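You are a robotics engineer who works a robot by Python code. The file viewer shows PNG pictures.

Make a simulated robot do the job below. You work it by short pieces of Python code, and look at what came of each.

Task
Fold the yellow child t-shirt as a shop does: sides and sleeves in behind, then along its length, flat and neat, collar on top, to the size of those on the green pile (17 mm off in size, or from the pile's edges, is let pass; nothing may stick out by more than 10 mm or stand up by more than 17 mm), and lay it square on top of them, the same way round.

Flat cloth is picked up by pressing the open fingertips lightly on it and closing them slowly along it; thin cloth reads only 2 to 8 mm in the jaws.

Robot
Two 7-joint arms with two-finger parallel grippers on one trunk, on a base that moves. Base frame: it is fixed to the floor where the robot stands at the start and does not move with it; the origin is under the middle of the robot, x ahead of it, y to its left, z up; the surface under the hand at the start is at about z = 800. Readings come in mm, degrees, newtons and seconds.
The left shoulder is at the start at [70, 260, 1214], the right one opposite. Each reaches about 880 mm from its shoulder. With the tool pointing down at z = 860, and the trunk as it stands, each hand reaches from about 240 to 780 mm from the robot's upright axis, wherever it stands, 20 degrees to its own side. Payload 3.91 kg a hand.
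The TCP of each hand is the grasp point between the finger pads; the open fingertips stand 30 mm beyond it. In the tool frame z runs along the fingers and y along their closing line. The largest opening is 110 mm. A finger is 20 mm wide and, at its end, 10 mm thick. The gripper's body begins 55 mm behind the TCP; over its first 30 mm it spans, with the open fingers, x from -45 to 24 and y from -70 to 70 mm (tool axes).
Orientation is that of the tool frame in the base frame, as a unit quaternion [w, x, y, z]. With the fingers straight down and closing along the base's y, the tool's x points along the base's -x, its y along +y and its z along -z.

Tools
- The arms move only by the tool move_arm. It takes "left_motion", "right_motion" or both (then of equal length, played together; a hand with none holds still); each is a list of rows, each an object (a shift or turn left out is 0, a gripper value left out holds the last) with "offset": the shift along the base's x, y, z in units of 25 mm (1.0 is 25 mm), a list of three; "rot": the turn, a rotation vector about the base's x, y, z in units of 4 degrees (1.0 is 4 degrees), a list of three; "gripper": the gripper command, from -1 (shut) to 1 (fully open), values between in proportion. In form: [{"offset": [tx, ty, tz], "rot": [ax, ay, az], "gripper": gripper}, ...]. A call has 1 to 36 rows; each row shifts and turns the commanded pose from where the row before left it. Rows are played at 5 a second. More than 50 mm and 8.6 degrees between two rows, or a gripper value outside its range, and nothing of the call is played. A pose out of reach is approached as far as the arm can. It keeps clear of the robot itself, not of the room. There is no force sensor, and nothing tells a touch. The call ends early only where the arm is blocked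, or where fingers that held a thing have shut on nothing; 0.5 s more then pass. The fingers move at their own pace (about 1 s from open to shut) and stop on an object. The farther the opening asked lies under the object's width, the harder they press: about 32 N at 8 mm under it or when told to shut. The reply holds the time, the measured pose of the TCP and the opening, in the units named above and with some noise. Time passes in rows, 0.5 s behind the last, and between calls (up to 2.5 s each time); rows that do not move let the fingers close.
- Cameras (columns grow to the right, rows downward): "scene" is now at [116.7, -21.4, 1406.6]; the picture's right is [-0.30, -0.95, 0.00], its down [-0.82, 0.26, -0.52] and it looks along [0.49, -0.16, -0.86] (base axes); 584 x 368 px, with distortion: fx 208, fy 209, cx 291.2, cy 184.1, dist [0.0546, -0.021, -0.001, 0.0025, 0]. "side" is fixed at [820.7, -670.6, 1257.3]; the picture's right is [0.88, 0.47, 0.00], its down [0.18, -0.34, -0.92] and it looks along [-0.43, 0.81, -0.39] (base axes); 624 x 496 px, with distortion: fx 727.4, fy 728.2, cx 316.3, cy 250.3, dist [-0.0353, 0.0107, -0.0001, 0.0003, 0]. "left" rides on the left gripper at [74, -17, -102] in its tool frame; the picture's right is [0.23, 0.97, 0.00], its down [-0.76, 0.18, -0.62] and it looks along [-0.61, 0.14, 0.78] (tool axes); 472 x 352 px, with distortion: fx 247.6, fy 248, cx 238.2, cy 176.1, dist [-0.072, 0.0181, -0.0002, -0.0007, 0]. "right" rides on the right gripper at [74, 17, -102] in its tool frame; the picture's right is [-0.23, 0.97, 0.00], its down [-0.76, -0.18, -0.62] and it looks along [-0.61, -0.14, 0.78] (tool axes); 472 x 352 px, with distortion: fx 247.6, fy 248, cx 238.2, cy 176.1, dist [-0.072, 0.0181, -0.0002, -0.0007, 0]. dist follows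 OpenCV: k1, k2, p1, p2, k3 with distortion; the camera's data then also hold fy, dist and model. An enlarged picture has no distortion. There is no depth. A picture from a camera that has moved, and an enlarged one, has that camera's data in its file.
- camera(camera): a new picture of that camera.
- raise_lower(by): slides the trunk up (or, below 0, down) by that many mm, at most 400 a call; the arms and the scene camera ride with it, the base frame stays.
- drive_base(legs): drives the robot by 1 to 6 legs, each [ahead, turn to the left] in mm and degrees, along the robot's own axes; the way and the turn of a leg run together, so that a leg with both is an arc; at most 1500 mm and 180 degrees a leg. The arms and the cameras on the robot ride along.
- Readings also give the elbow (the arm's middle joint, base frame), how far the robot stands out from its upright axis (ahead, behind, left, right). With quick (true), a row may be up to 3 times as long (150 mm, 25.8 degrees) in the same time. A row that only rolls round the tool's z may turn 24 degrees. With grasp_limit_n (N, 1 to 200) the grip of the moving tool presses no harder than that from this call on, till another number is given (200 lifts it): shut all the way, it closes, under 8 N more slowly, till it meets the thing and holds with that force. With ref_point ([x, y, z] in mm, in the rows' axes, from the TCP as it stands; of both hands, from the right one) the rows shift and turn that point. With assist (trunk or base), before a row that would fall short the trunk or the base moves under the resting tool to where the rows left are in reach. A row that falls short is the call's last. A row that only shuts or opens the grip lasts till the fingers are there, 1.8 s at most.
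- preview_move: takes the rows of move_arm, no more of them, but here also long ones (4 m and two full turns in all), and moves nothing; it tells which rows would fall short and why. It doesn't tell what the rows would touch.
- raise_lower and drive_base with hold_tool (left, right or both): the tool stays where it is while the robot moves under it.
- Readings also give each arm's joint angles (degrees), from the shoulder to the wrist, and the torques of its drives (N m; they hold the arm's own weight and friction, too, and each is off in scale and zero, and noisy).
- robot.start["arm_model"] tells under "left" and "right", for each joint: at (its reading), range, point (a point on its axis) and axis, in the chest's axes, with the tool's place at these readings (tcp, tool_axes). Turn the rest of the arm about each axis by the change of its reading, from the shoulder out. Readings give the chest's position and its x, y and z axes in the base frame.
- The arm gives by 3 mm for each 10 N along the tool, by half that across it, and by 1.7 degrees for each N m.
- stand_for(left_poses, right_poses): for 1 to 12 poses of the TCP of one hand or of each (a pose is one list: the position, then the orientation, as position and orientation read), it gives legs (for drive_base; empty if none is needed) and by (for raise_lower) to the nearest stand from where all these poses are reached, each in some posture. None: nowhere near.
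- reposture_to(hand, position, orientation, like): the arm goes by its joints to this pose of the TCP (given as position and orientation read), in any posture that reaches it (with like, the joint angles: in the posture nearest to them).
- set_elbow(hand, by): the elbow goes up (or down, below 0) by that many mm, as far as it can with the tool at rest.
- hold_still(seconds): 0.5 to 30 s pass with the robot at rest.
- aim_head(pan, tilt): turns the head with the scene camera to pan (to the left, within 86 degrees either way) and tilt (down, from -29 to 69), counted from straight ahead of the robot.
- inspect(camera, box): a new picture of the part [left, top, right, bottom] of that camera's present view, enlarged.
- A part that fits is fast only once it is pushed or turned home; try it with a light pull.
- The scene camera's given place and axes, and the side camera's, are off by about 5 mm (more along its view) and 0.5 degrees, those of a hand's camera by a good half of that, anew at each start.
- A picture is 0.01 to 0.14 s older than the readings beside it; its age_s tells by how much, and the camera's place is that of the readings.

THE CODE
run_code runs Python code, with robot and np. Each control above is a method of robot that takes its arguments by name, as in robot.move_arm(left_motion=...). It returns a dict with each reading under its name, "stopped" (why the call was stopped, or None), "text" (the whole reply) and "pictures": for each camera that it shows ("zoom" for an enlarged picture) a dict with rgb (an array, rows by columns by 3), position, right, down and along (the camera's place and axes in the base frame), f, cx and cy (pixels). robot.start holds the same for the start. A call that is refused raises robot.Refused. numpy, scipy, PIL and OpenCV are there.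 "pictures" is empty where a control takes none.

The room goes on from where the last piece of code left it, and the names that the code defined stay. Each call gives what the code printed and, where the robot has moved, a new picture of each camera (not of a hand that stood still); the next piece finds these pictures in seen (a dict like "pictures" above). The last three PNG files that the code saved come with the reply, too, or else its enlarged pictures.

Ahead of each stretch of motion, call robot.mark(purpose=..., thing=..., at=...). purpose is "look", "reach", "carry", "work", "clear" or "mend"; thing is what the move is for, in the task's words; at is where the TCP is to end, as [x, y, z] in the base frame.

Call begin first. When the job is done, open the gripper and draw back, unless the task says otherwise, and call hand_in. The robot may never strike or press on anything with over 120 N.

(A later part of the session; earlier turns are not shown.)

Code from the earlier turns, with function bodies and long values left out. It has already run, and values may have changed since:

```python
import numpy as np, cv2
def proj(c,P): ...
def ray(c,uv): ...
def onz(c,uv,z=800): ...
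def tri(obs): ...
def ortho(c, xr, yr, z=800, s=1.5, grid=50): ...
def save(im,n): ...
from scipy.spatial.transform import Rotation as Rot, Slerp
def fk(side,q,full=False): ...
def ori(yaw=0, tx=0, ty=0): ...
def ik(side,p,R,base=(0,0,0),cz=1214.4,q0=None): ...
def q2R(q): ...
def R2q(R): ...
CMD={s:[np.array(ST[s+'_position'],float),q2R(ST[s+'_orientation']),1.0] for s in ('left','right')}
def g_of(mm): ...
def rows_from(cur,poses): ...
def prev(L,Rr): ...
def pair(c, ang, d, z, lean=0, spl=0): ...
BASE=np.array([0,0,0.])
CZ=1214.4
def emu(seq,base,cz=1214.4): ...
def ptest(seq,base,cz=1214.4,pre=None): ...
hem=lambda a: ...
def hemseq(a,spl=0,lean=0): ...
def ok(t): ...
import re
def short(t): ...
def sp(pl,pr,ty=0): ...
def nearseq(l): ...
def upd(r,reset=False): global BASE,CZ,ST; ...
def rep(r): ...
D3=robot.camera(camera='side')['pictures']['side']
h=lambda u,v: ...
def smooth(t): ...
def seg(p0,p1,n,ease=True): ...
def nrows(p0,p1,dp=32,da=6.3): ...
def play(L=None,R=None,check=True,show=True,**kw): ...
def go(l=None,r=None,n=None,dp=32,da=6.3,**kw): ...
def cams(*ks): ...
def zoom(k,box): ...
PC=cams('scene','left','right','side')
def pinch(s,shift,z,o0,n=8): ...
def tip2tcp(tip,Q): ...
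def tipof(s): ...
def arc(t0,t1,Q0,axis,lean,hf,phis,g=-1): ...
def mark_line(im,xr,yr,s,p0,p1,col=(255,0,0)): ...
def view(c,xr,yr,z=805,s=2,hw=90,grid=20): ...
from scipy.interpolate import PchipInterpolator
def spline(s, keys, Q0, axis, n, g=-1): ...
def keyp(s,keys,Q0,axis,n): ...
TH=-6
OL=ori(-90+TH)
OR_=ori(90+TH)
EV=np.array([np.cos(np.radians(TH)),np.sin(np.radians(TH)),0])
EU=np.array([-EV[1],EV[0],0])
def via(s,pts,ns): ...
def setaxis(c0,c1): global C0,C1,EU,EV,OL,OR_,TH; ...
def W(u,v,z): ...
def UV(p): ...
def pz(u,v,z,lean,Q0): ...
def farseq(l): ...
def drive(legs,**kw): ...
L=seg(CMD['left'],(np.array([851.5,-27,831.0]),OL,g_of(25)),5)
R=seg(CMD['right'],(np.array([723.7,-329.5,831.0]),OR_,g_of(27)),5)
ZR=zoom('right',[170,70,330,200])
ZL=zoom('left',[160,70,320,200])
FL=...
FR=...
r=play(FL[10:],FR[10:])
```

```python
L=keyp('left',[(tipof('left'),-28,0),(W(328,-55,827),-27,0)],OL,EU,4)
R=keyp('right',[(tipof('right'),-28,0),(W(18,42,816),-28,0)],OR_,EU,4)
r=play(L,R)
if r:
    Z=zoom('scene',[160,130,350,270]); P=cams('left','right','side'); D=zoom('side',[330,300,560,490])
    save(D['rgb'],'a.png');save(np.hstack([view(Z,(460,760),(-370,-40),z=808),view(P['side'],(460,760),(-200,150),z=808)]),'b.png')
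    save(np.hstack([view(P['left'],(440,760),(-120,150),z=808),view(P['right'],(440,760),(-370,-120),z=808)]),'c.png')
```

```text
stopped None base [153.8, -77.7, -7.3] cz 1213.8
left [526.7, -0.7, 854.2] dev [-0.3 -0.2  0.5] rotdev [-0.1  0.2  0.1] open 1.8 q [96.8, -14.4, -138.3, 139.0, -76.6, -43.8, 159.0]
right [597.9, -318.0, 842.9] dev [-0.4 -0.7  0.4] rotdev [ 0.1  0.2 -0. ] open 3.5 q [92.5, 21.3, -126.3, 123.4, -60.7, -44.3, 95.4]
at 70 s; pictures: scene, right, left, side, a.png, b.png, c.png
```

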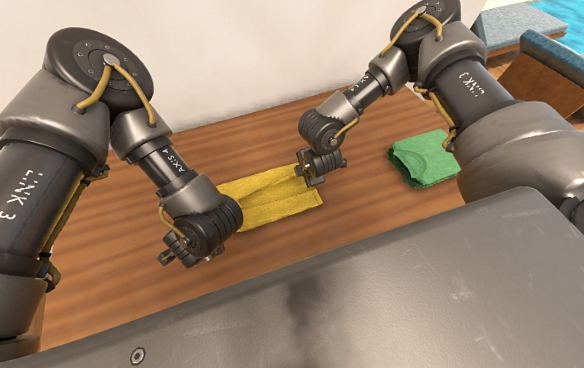

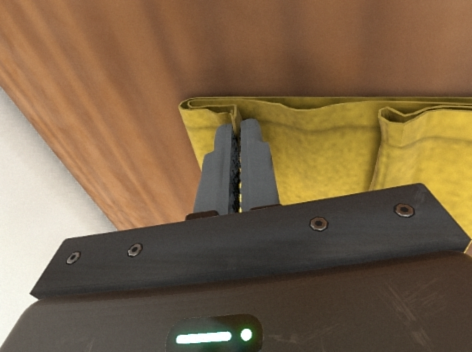

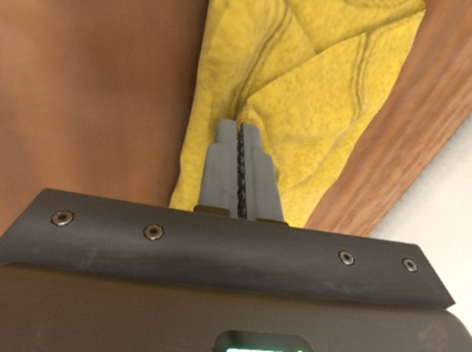

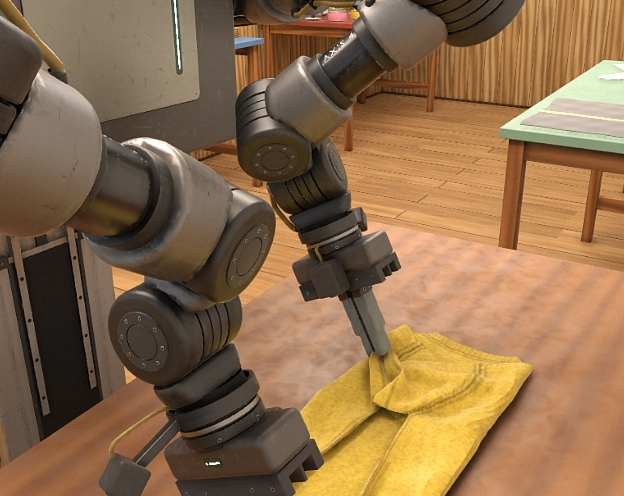

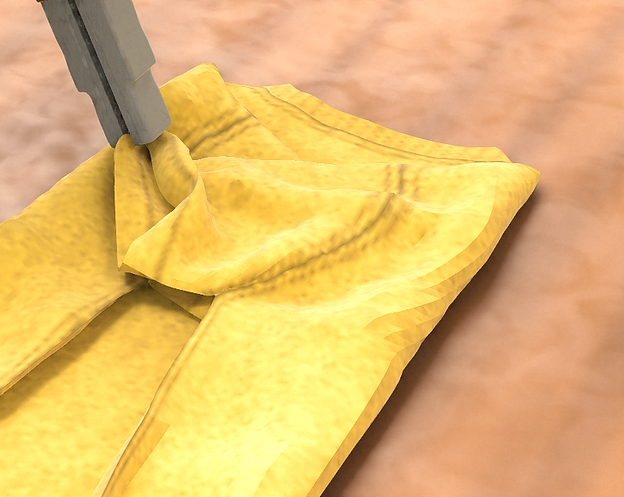

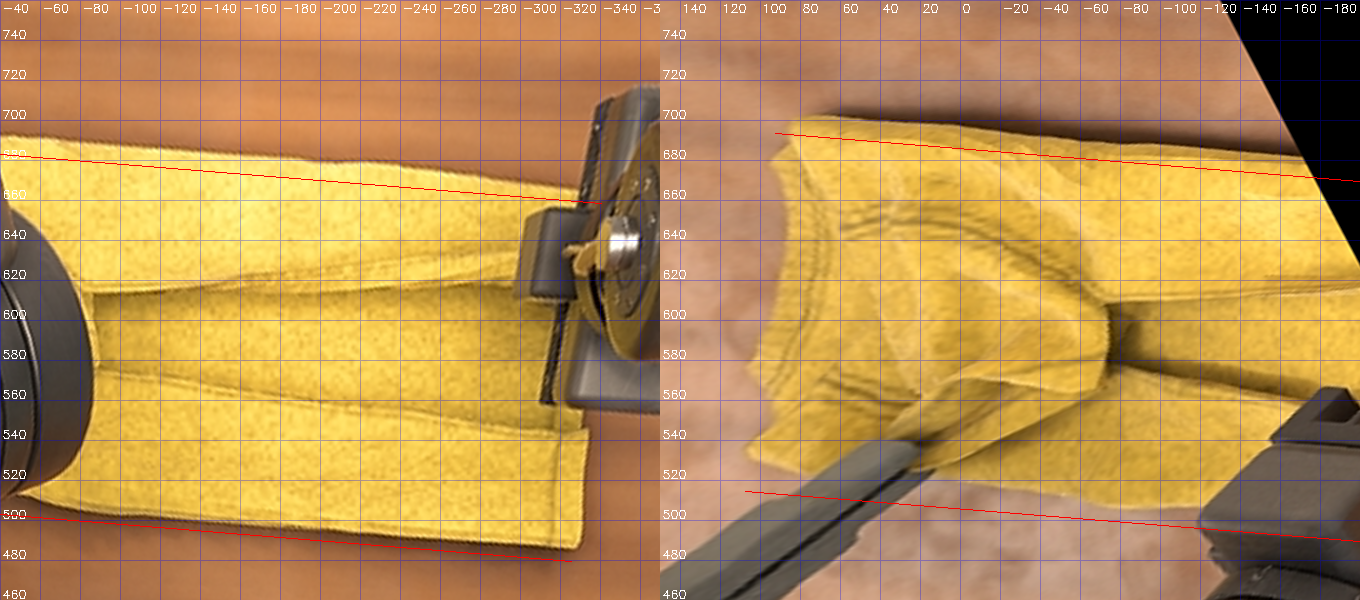

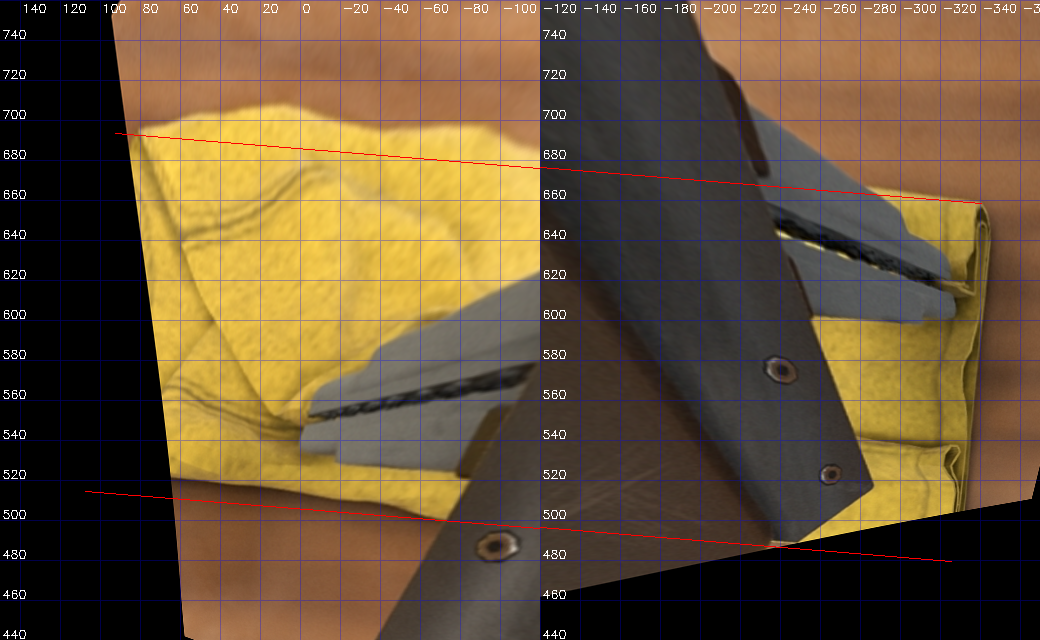

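```python
robot.mark(purpose='clear',thing='far flap of the yellow t-shirt: let go',at=[525,0,905])
L=keyp('left',[(tipof('left'),-27,0),(W(328,-57,826),-25,4),(W(328,-68,829),-14,30),(W(328,-82,834),-4,32),(W(326,-80,875),0,32)],OL,EU,12)
R=keyp('right',[(tipof('right'),-28,0),(W(18,41,816),-26,4),(W(18,30,820),-14,30),(W(18,16,826),-4,32),(W(18,10,875),0,32)],OR_,EU,12)
r=play(L,R)
if r:
    Z=zoom('scene',[160,130,350,270]); P=cams('left','right','side'); D=zoom('side',[330,300,560,490])
    save(D['rgb'],'a.png');save(Z['rgb'],'b.png')
    save(np.hstack([view(P['left'],(440,760),(-120,150),z=808),view(P['right'],(440,760),(-370,-120),z=808)]),'c.png')
```

```text
stopped None base [153.8, -77.7, -7.3] cz 1218.2
left [516.0, -1.5, 905.2] dev [0.5 0.1 0.2] rotdev [0.  0.2 0. ] open 30.1 q [103.4, 10.6, -120.6, 133.4, -60.3, -8.5, 119.4]
right [580.2, -316.7, 904.8] dev [-0.2 -0.8 -0.2] rotdev [-0.  -0.2  0. ] open 30.4 q [101.4, 24.2, -118.5, 116.4, -64.2, -1.0, 86.9]
at 73 s; pictures: scene, right, left, side, a.png, b.png, c.png
```

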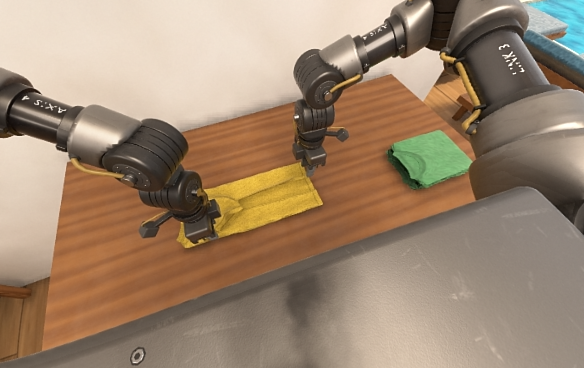

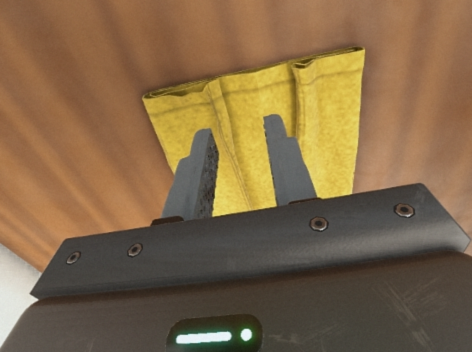

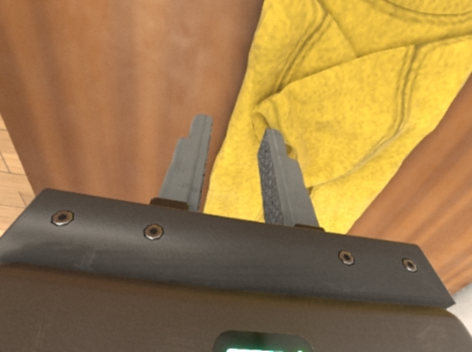

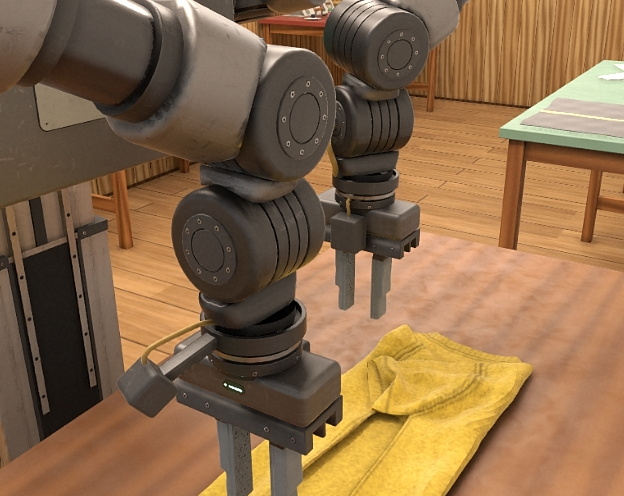

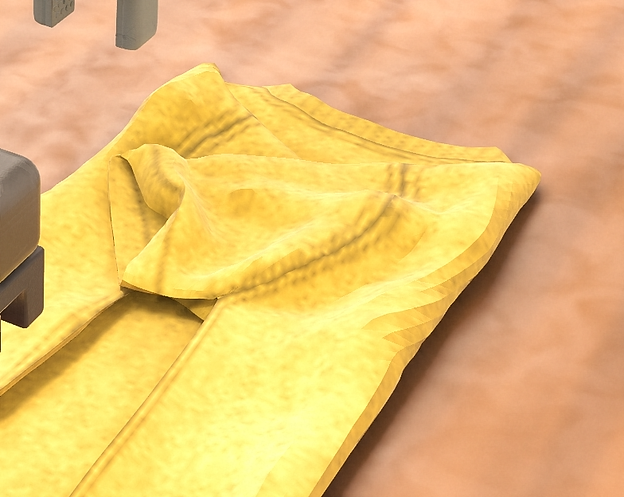

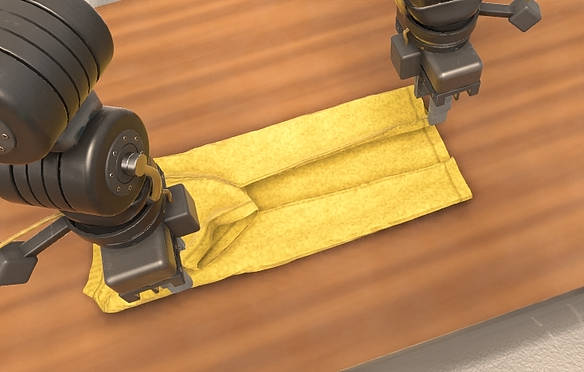

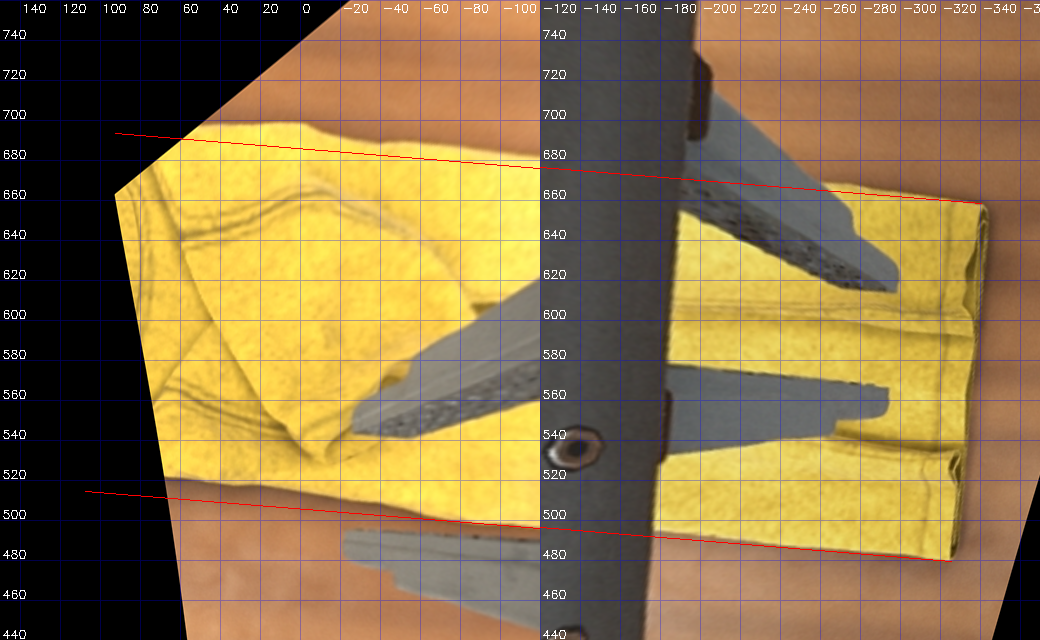

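```python
D=zoom('side',[350,335,450,425]); Zs=zoom('scene',[200,190,260,245]); ZL=zoom('left',[220,50,360,210])
save(D['rgb'],'a.png');save(Zs['rgb'],'b.png');save(ZL['rgb'],'c.png')
```

```text
at 73 s; pictures: a.png, b.png, c.png
```

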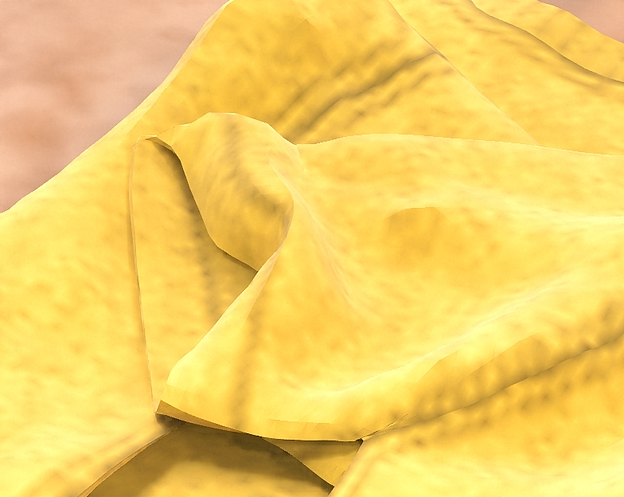

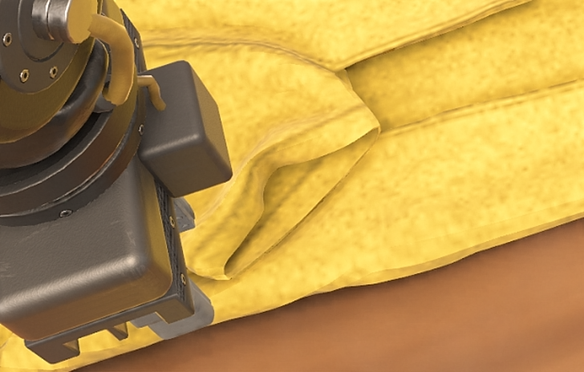

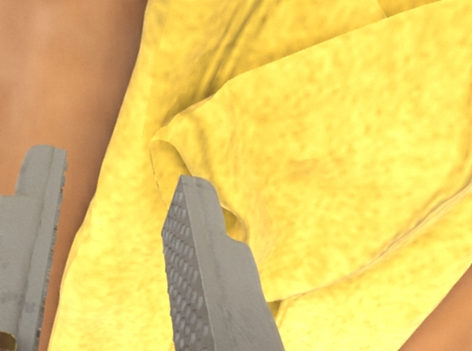

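```python
print('peak',tri([(D,(292,205)),(Zs,(272,175))]))
print('tip',tri([(D,(143,139)),(Zs,(226,277)),(ZL,(152,143))]))
print('low corner',tri([(D,(158,412)),(Zs,(380,130))]))
print('armpit',tri([(D,(362,440)),(Zs,(342,70))]))
save(np.hstack([ortho(ZL,(510,640),(-100,30),z=828,s=4,grid=10),ortho(Zs,(510,640),(-100,30),z=828,s=4,grid=10)]),'a.png')
```

```text
peak (array([573.61269362, -38.31931159, 825.00276815]), [array([-33.8,  17.3]), array([-14.5,  -9.3])])
tip (array([532.36534211,  -9.97414066, 816.88306316]), [array([-16.6,  -0.2]), array([-1.7,  3.1]), array([10.7,  1. ])])
low corner (array([574.76339439, -91.51452676, 813.0148809 ]), [array([-6.9,  3.2]), array([-2.8, -1.7])])
armpit (array([611.88074547, -84.43558893, 814.20534294]), [array([-11.6,   5.9]), array([-4.4, -2.9])])
at 73 s; pictures: a.png
```

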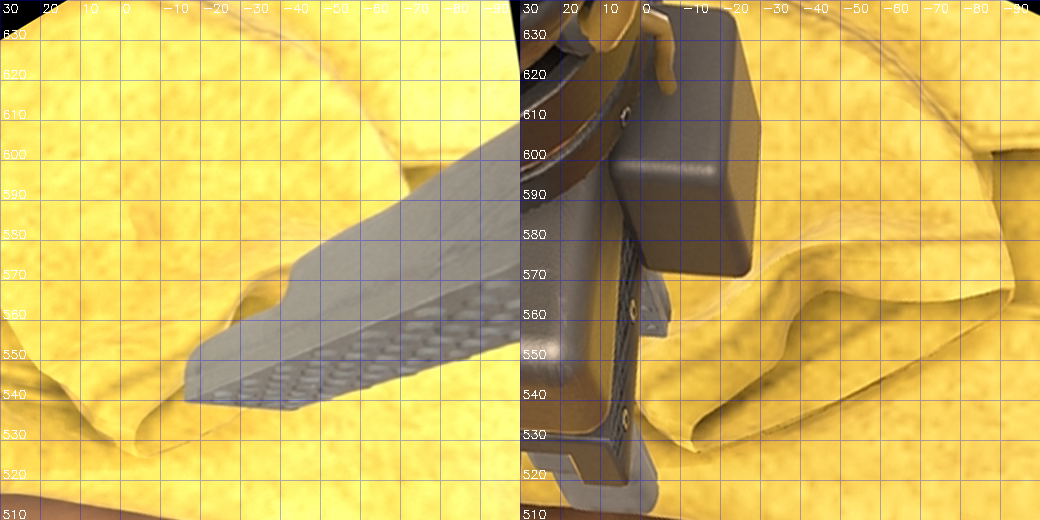

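```python
robot.mark(purpose='work',thing='pat the far cuff of the yellow t-shirt flat',at=[570,-42,846])
L=keyp('left',[(tipof('left'),0,32),((565,-28,866),0,16),((584,-37,840),0,10),((576,-40,826),0,10),((570,-42,816),0,10)],OL,EU,12)
L=L+[L[-1]]+seg(L[-1],(np.array([566,-44,915.]),OL,g_of(30)),4)
r=play(L,None)
D=zoom('side',[330,300,560,490]); Zs=zoom('scene',[170,160,290,260]); ZL=zoom('left',[120,0,400,210])
save(D['rgb'],'a.png');save(Zs['rgb'],'b.png');save(ZL['rgb'],'c.png')
```

```text
stopped None base [153.8, -77.7, -7.3] cz 1214.9
left [565.6, -44.7, 915.0] dev [-0.4 -0.7  0. ] rotdev [-0.  -0.2  0. ] open 29.7 q [105.1, 8.1, -118.7, 120.5, -59.8, 0.1, 111.2]
right [579.7, -316.7, 904.8] dev [-0.7 -0.8 -0.2] rotdev [-0.  -0.2  0. ] open 30.4 q [102.5, 23.9, -119.6, 116.7, -63.2, -0.5, 87.2]
at 77 s; pictures: scene, left, side, a.png, b.png, c.png
```

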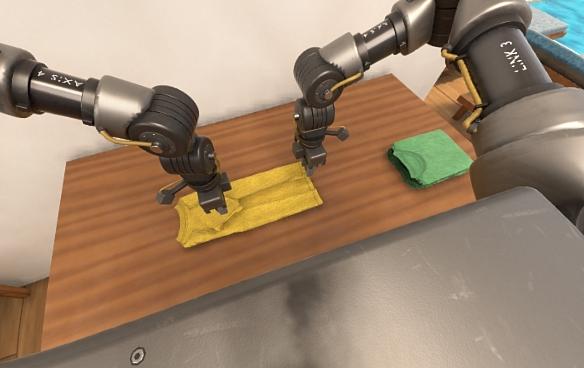

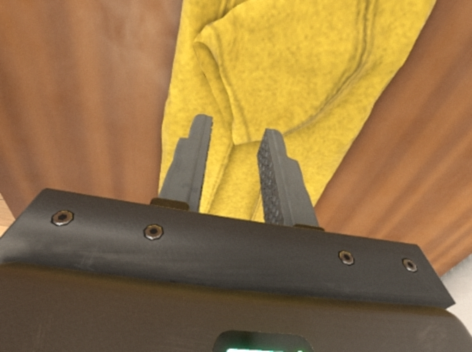

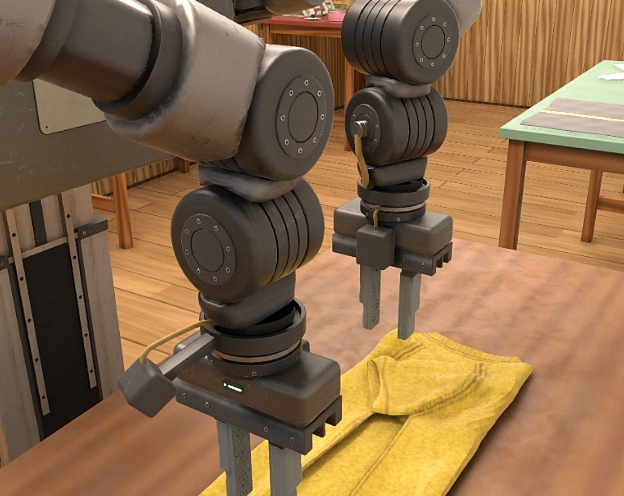

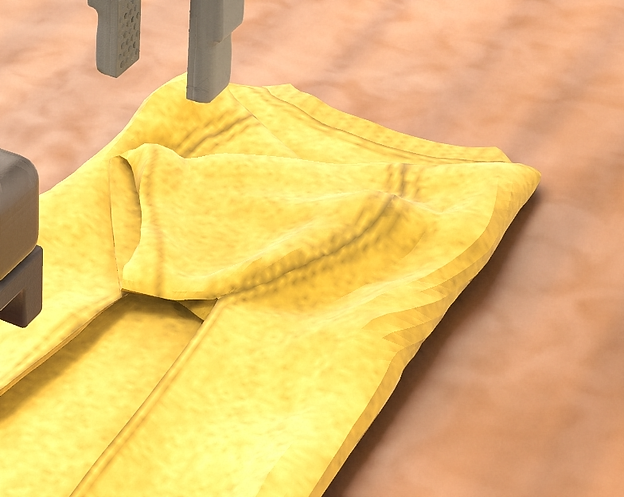

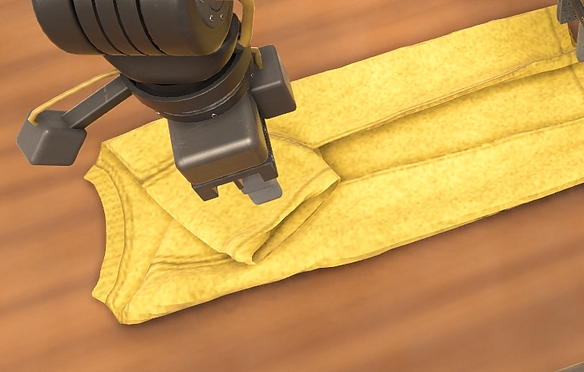

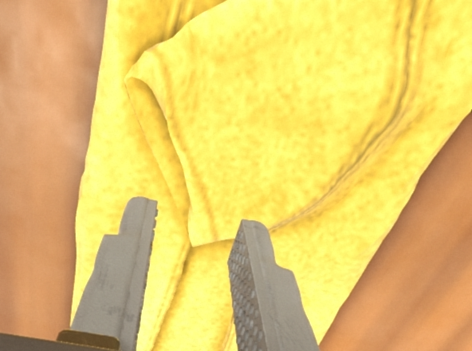

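```python
PH=cams('left','right','scene','side')
def hp(u,z,lean,hv=72,g=None,dv=0,uL=0):
    # left hand on the near side, right on the far side; lean>0: wrists toward the collar
    out=[]
    for sgn,yaw in ((-1,TH),(1,TH+180)):
        Q=Rot.from_rotvec(-EV*np.radians(lean))*ori(yaw)
        out.append((tip2tcp(W(u+sgn*uL,sgn*hv+dv,z),Q),Q,g))
    return tuple(out)
print(hp(0,800,20)[0][1].apply([0,0,1]))
A=[hp(12,850,-10),hp(12,803,-10),hp(85,865,-5),hp(160,930,0),hp(200,950,0)]
Bq=lambda l:[hp(200,950,0),hp(300,928,l/2),hp(398,830,l),hp(420,880,l/2)]
for bx in (70,110,150):
    for by in (-360,-400,-440):
        print('A',bx,by,[(h,short(ptest(A,(bx,by,h)))) for h in (20,26,32,38)])
for bx in (170,205):
    for by in (-260,-300,-340):
        print('B',bx,by,[(h,short(ptest(Bq(20),(bx,by,h)))) for h in (38,44,50,56)])
```

```text
[-0.02755609 -0.34090826 -0.93969262]
A 70 -360 [(20, 'l2:5'), (26, 'l2:42'), (32, 'l2:79'), (38, 'l2:116')]
A 70 -400 [(20, 'r6:35'), (26, 'l2:9'), (32, 'l2:46'), (38, 'l2:84')]
A 70 -440 [(20, 'r5:24'), (26, 'l5:10/r6:11'), (32, 'l2:14'), (38, 'l2:51')]
A 110 -360 [(20, 'l2:18'), (26, 'l2:33'), (32, 'l2:68'), (38, 'l2:103')]
A 110 -400 [(20, 'l2:12'), (26, 0), (32, 'l2:33'), (38, 'l2:69')]
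A 110 -440 [(20, 'l2:7/r6:36'), (26, 'l6:13'), (32, 0), (38, 'l2:35')]
A 150 -360 [(20, 'l2:61'), (26, 'l2:43'), (32, 'l2:61'), (38, 'l2:93')]
A 150 -400 [(20, 'l2:51'), (26, 'l2:33'), (32, 'l2:24'), (38, 'l2:58')]
A 150 -440 [(20, 'l2:40/r6:22'), (26, 'l2:20'), (32, 0), (38, 'l2:22')]
B 170 -260 [(38, 'r4:25'), (44, 0), (50, 'l2:33'), (56, 'l2:71')]
B 170 -300 [(38, 'l5:11/r4:58'), (44, 'r4:33'), (50, 'r4:7'), (56, 'l2:39')]
B 170 -340 [(38, 'r4:90'), (44, 'r4:66'), (50, 'l5:10/r4:39'), (56, 'l2:11/r4:13')]
B 205 -260 [(38, 'r4:13'), (44, 0), (50, 'l2:28'), (56, 'l2:64')]
B 205 -300 [(38, 'r4:46'), (44, 'r4:20'), (50, 0), (56, 'l2:30')]
B 205 -340 [(38, 'r4:81'), (44, 'l5:11/r4:52'), (50, 'l5:30/r4:27'), (56, 0)]
at 77 s; pictures: scene, side
```

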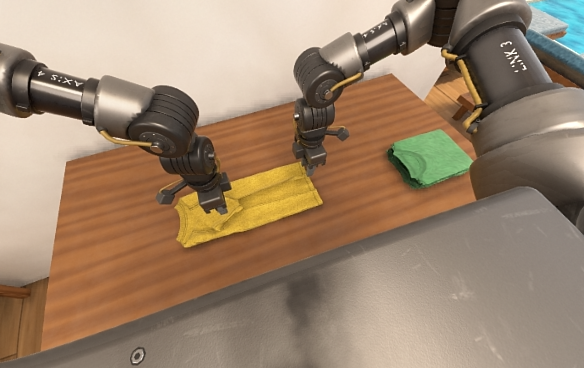

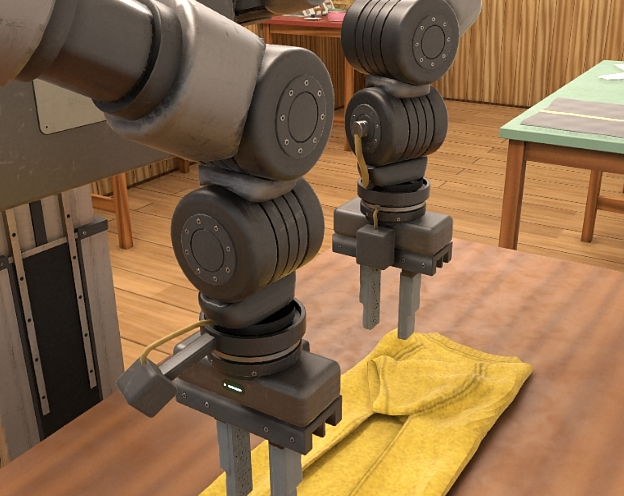

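```python
def cam_in_base(c,b):
    B=Rot.from_euler('z',b[2],degrees=True).inv(); d=dict(c)
    d['position']=B.apply(c['position']-[b[0],b[1],0])
    for k in ('right','down','along'): d[k]=B.apply(c[k])
    return d
ca=cam_in_base(D3,(109.3,-77.6,-34.0)); cb=cam_in_base(PH['side'],BASE)
save(np.hstack([cv2.resize(D3['rgb'][150:450,0:170],None,fx=3,fy=3),cv2.resize(PH['side']['rgb'][150:450,0:170],None,fx=3,fy=3)]),'a.png')
print('column top corner',tri([(ca,(122,218)),(cb,(107,221))]))
print('table edge',onz(PC['left'],(117,10)),onz(PC['left'],(123,190)),onz(PC['right'],(468,20)),onz(PC['right'],(427,180)))
print('base rim',[np.round(onz(cam_in_base(PC['left'],(111.7,-76.6,-7.1)),(80,90),z)) for z in (100,200,300)])
for cz in (1150,1280,1340):
    for bx,by in ((70,-400),(110,-420)):
        print('A',cz,bx,by,[(h,short(ptest(A,(bx,by,h),cz))) for h in (20,26,32,38)])
    print('B',cz,[(h,short(ptest(Bq(20),(200,-310,h),cz))) for h in (44,50,56)])
```

```text
column top corner (array([-72.52194808, 115.85198957, 893.00417217]), [array([0.1, 1.1]), array([-0.2, -1.1])])
table edge [303.12537515  54.10420643 800.        ] [ 293.49158793 -110.30108603  800.        ] [ 295.62050735 -307.47390839  800.        ] [ 295.84743062 -159.89591348  800.        ]
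base rim [array([-217., -282.,  100.]), array([-165., -229.,  200.]), array([-113., -176.,  300.])]
A 1150 70 -400 [(20, 'l6:13/r6:22'), (26, 'l2:5'), (32, 'l2:42'), (38, 'l2:79')]
A 1150 110 -420 [(20, 'l2:20/r6:20'), (26, 0), (32, 'l2:12'), (38, 'l2:46')]
B 1150 [(44, 'l5:39/r4:27'), (50, 0), (56, 'l2:24')]
A 1280 70 -400 [(20, 'l6:35/r6:35'), (26, 'l2:11'), (32, 'l2:51'), (38, 'l2:89')]
A 1280 110 -420 [(20, 'l6:35/r6:35'), (26, 0), (32, 'l2:17'), (38, 'l2:56')]
B 1280 [(44, 'r4:40'), (50, 'r4:16'), (56, 'l2:17')]
A 1340 70 -400 [(20, 'r5:31'), (26, 'l2:17/r6:22'), (32, 'l2:54'), (38, 'l2:94')]
A 1340 110 -420 [(20, 'l6:35/r6:29'), (26, 'l6:13'), (32, 'l2:20'), (38, 'l2:57')]
B 1340 [(44, 'r4:54'), (50, 'r4:31'), (56, 'l2:18/r4:8')]
at 77 s; pictures: scene, side, a.png
```

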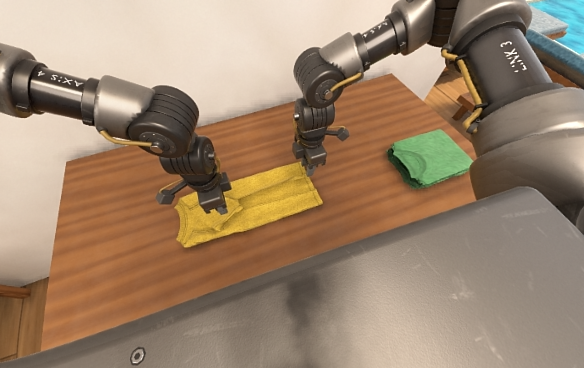

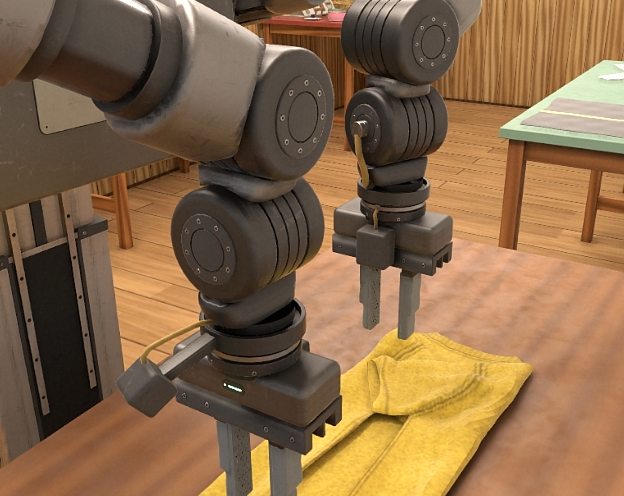

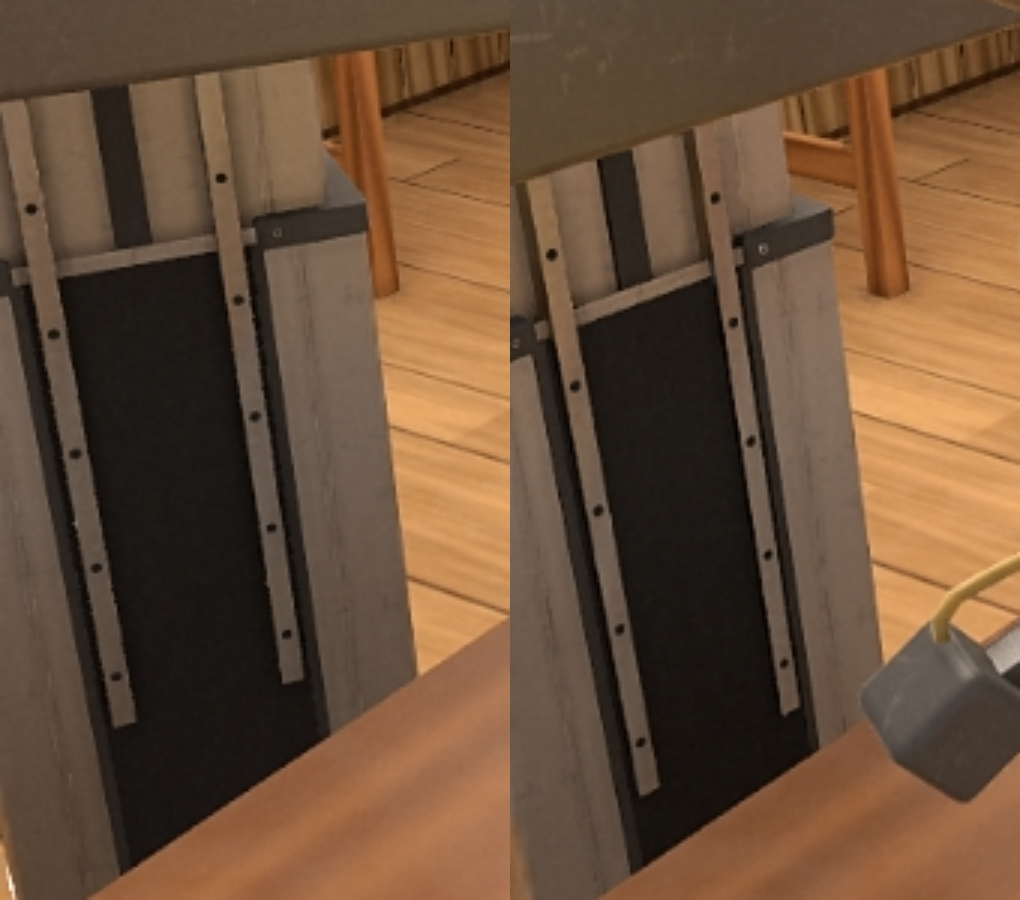

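```python
def legs_to(t,back=False):
    d=np.array(t[:2])-BASE[:2]; a=np.degrees(np.arctan2(d[1],d[0])); s=np.linalg.norm(d)
    if back: a+=180; s=-s
    w=lambda x:(x+180)%360-180
    return [[0,float(w(a-BASE[2]))],[float(s),0],[0,float(w(t[2]-a))]]
lg=legs_to((110,-420,28),True); print(lg)
robot.mark(purpose='reach',thing='hem of the yellow t-shirt',at=[500,-315,880])
r=drive(lg[:2])
PD=cams('scene','side','left','right')
```

```text
[[0, 90.00817518915079], [-345.0909010681099, 0], [0, -54.70817518915081]]
stopped None base [101.9, -421.8, 81.6] cz 1214.9
left [76.6, -5.8, 914.1] dev [0. 0. 0.] rotdev [0. 0. 0.] open 29.7 q [105.0, 8.2, -118.7, 120.5, -59.9, 0.1, 111.2]
right [348.5, 2.2, 904.4] dev [0. 0. 0.] rotdev [0. 0. 0.] open 30.4 q [102.5, 23.8, -119.4, 116.6, -63.4, -0.3, 87.3]
at 83 s; pictures: scene, right, left, side
```

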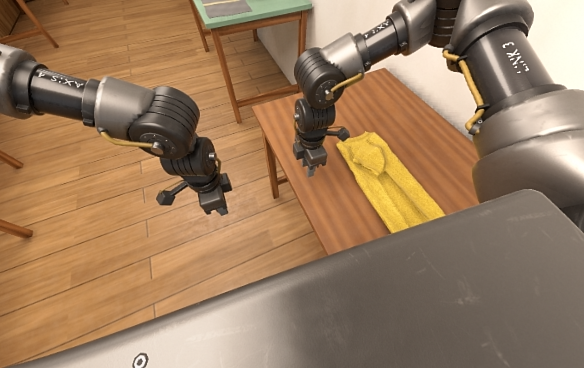

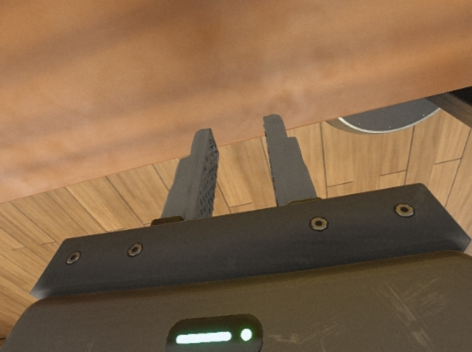

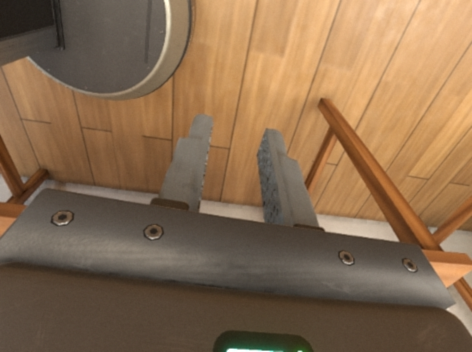

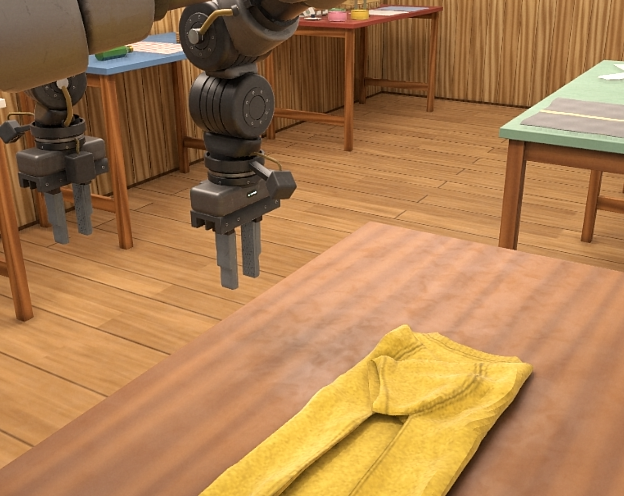

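```python
def ptest2(seq,base,cz=None):
    L,Rr=emu(seq,base,CZ if cz is None else cz); t=prev(L,Rr)
    t=re.sub(r'; (another|with assist|no other|the trunk)[^\n]*','',t).replace(' (1 is at the shoulder)','').replace('hand would fall short','').replace('\n',' | ')
    return t
A=[hp(12,870,-10),hp(12,803,-10),hp(85,865,-5),hp(160,930,0),hp(200,950,0)]
res=[(h,short(ptest2(A,(BASE[0],BASE[1],h)))) for h in range(23,33)]; print(res)
save(view(zoom('scene',[320,115,460,240]),(460,760),(-200,150),z=810),'a.png')
```

```text
[(23, 'l5:13/r5:13'), (24, 'l5:18'), (25, 0), (26, 0), (27, 0), (28, 0), (29, 0), (30, 'l1:5'), (31, 'l1:11'), (32, 'l1:16')]
at 83 s; pictures: scene, side, a.png
```

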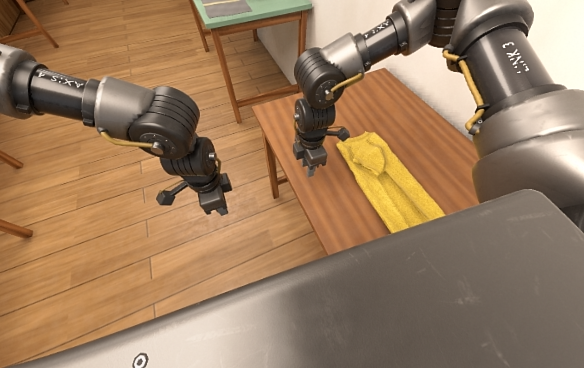

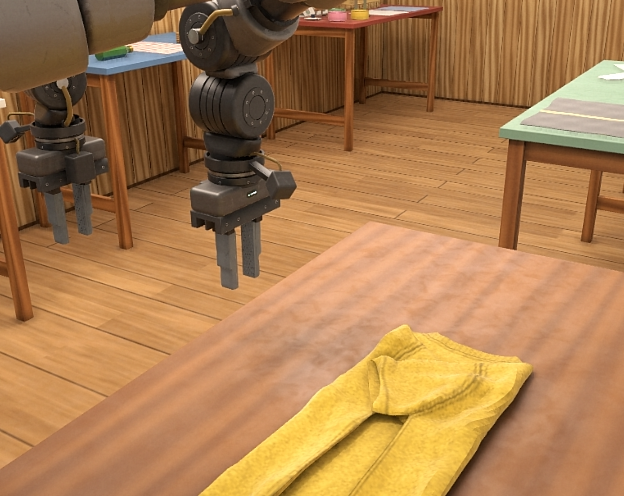

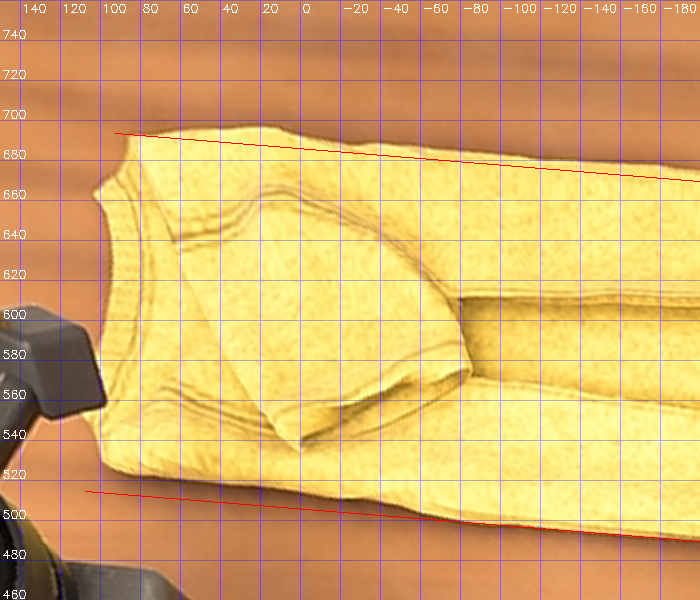

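```python
r=drive([[0,27-BASE[2]]])
l,rr=hp(12,850,-10,g=g_of(32))
robot.mark(purpose='reach',thing='hem corners of the yellow t-shirt',at=[float(v) for v in l[0]])
r=go(l,rr)
if r:
    P=cams('left','right')
    save(np.hstack([view(P['left'],(460,680),(-370,-230),z=806,s=3.5,grid=10),view(P['right'],(460,680),(-370,-230),z=806,s=3.5,grid=10)]),'c.png')
```

```text
stopped None base [101.2, -420.9, 27.2] cz 1214.9
left [423.3, -158.8, 914.6] dev [0. 0. 0.] rotdev [0. 0. 0.] open 29.7 q [105.0, 8.2, -118.6, 120.6, -59.9, 0.0, 111.2]
right [588.2, -375.7, 905.4] dev [0. 0. 0.] rotdev [0. 0. 0.] open 30.4 q [102.5, 23.8, -119.3, 116.7, -63.4, -0.3, 87.3]
stopped None base [101.2, -421.0, 27.2] cz 1216.5
left [497.7, -321.1, 879.0] dev [-0.1 -0.7 -0.5] rotdev [-0.  -0.1  0. ] open 32.9 q [95.4, -23.5, -113.0, 87.4, -74.9, 4.0, 168.6]
right [641.6, -332.4, 879.5] dev [ 0.3 -0.4 -0. ] rotdev [0.1 0.  0.1] open 30.4 q [99.8, 24.7, -123.5, 104.6, -50.0, -1.6, 19.3]
at 89 s; pictures: scene, right, left, side, c.png
```

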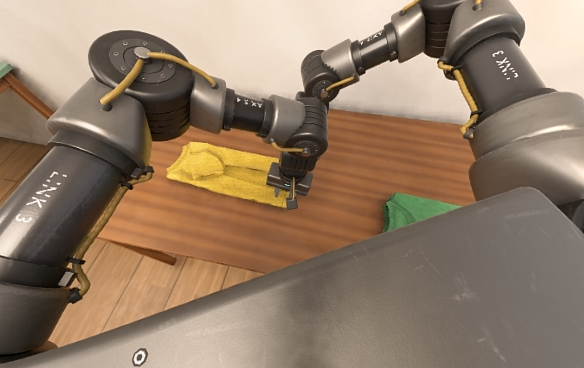

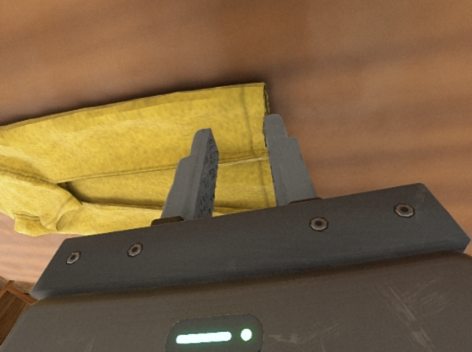

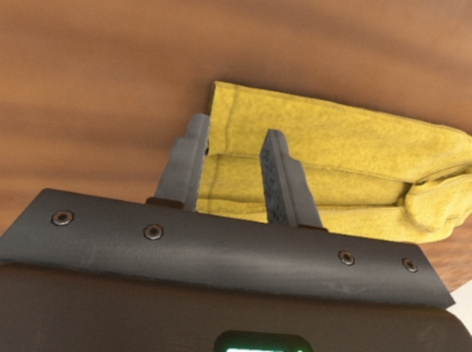

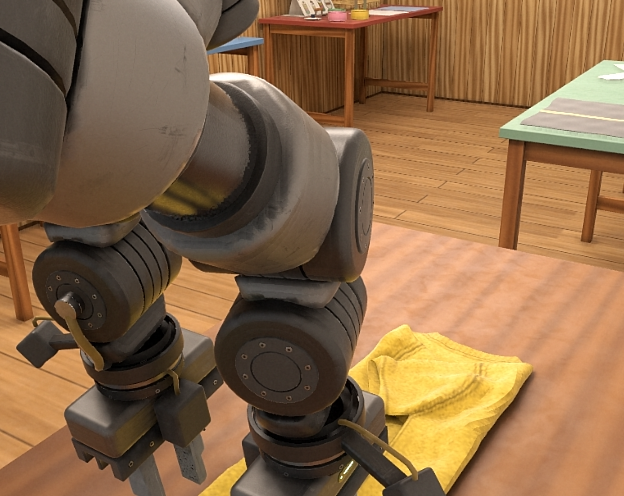

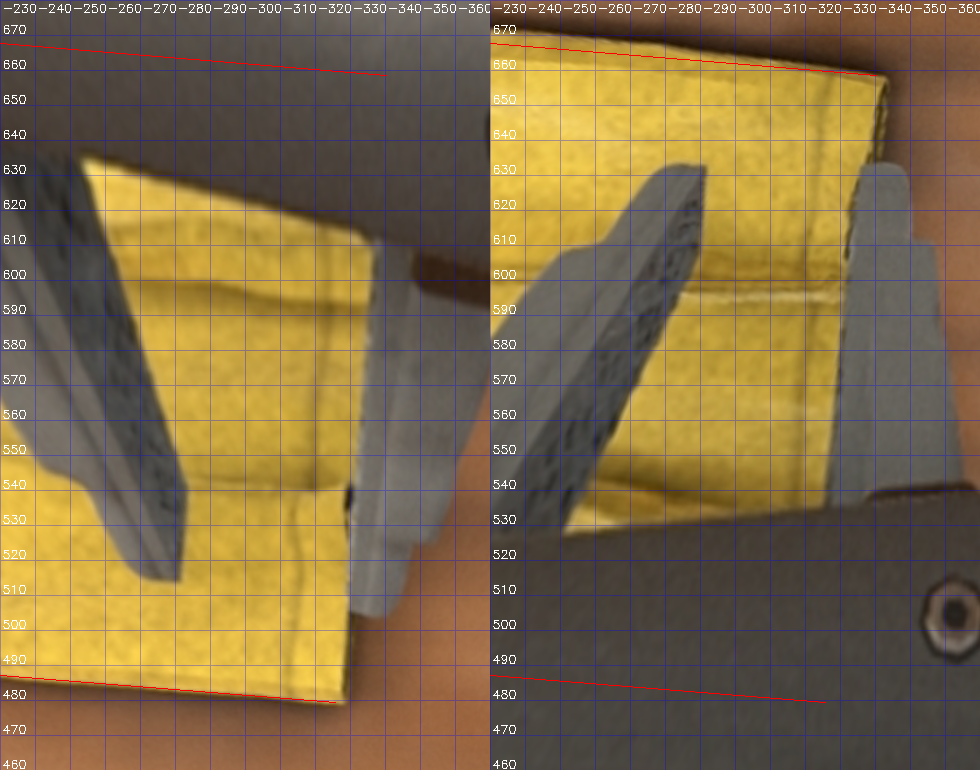

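```python
robot.mark(purpose='reach',thing='pinch the hem corners of the yellow t-shirt',at=[500,-305,833])
def hseq(keys,n,hv=72):
    # keys: (u,z,lean,opening[,hv[,dv[,uL]]])
    K=np.array([list(k)+[hv,0,0][len(k)-4:] for k in keys],float); f=PchipInterpolator(np.linspace(0,1,len(K)),K,axis=0)
    S=[hp(k[0],k[1],k[2],k[4],g_of(k[3]),k[5],k[6]) for k in (f(i/n) for i in range(1,n+1))]
    return [s[0] for s in S],[s[1] for s in S]
L,R=hseq([(12,850,-10,32,72,0,0),(11,805,-10,32,72,0,-1)],6)
r=play(L,R)
ZR=zoom('right',[170,70,330,200]); ZL=zoom('left',[160,70,320,200]); a_=np.hstack([ZL['rgb'],ZR['rgb']])
L,R=hseq([(11,805,-10,32,72,0,-1),(23,803.3,-10,0,72,0,-1)],7)
r=play(L+L[-1:]*2,R+R[-1:]*2)
ZR=zoom('right',[170,70,330,200]); ZL=zoom('left',[160,70,320,200])
save(np.vstack([a_,np.hstack([ZL['rgb'],ZR['rgb']])]),'b.png')
```

```text
stopped None base [101.2, -421.0, 27.2] cz 1213.7
left [497.4, -320.1, 834.5] dev [-0.4  0.3 -0. ] rotdev [-0.  -0.1  0. ] open 32.9 q [88.2, -23.5, -114.3, 82.9, -76.0, -1.4, 165.2]
right [641.6, -334.2, 834.4] dev [ 0.4 -0.2 -0.1] rotdev [0.  0.2 0.1] open 30.4 q [94.7, 24.1, -124.7, 101.2, -47.4, -4.5, 16.4]
stopped None base [101.2, -421.0, 27.2] cz 1213.6
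left [498.3, -308.9, 834.9] dev [-0.4 -0.4  2.1] rotdev [-0.  -0.2 -0.1] open 4.5 q [88.4, -22.0, -114.4, 83.8, -75.8, -1.8, 164.6]
right [642.1, -322.4, 834.6] dev [-0.  -0.3  1.8] rotdev [0.1 0.1 0. ] open 5.2 q [94.3, 22.6, -124.1, 99.4, -47.7, -3.9, 16.6]
at 92 s; pictures: scene, right, left, side, b.png
```

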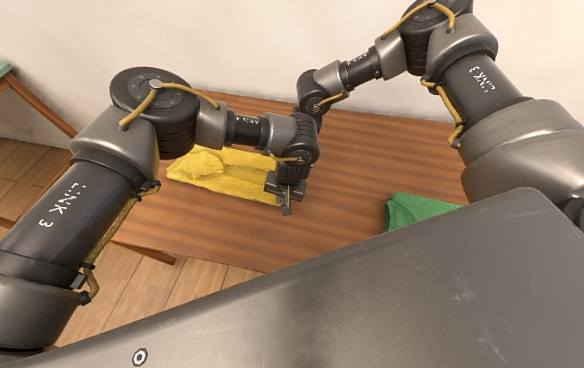

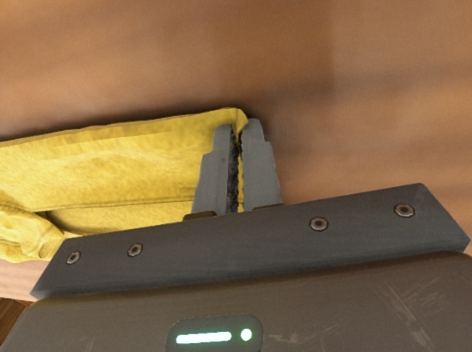

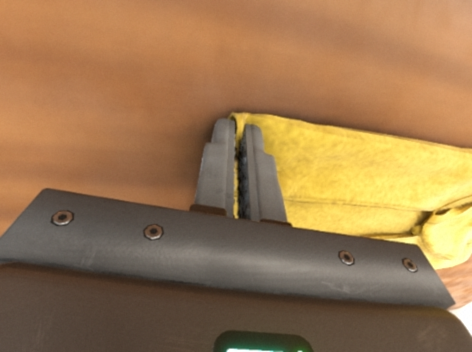

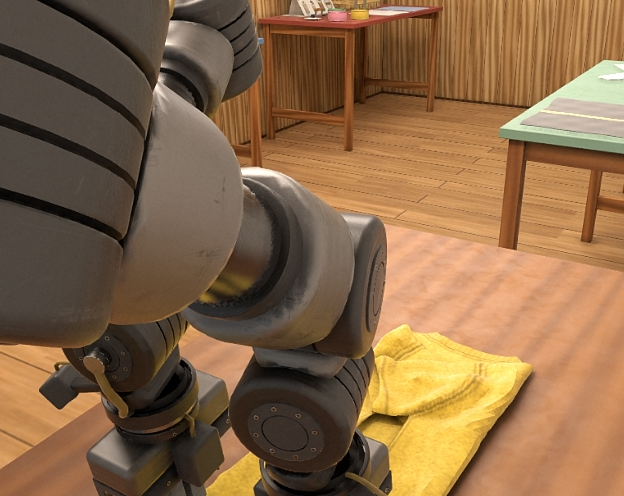

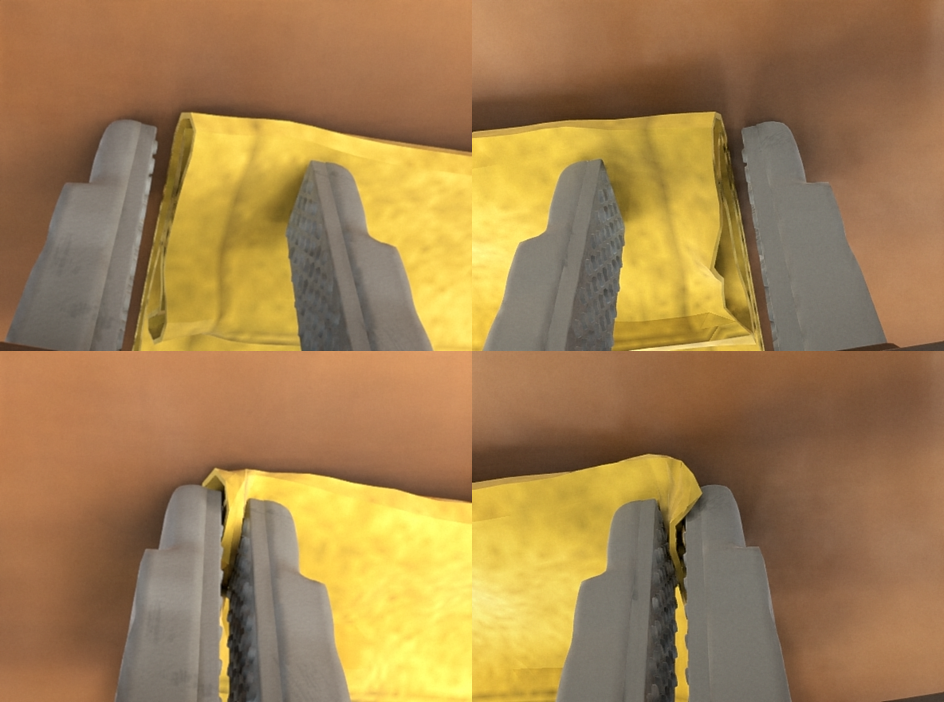

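```python
robot.mark(purpose='work',thing='fold the yellow t-shirt along its length, hem to shoulders',at=[530,70,860])
L,R=hseq([(23,803.3,-10,0,72,0,-1),(78,858,-7,0,72,0,-1),(140,916,-3,0,72,0,0),(200,945,0,0,72,0,0)],14)
r=play(L,R)
if r:
    Z=zoom('scene',[150,100,330,240]); save(Z['rgb'],'a.png')
```

```text
stopped None base [101.2, -421.0, 27.2] cz 1214.4
left [513.7, -128.5, 975.3] dev [ 0.4 -0.7  0.3] rotdev [-0.1 -0.1 -0.2] open 4.2 q [106.8, 9.2, -110.6, 100.4, -69.4, 13.0, 148.7]
right [657.1, -139.8, 975.2] dev [ 0.2 -0.3  0.2] rotdev [-0.  -0.2  0. ] open 3.5 q [105.1, -13.1, -127.4, 52.4, -64.7, 35.7, 10.5]
at 96 s; pictures: scene, right, left, side, a.png
```

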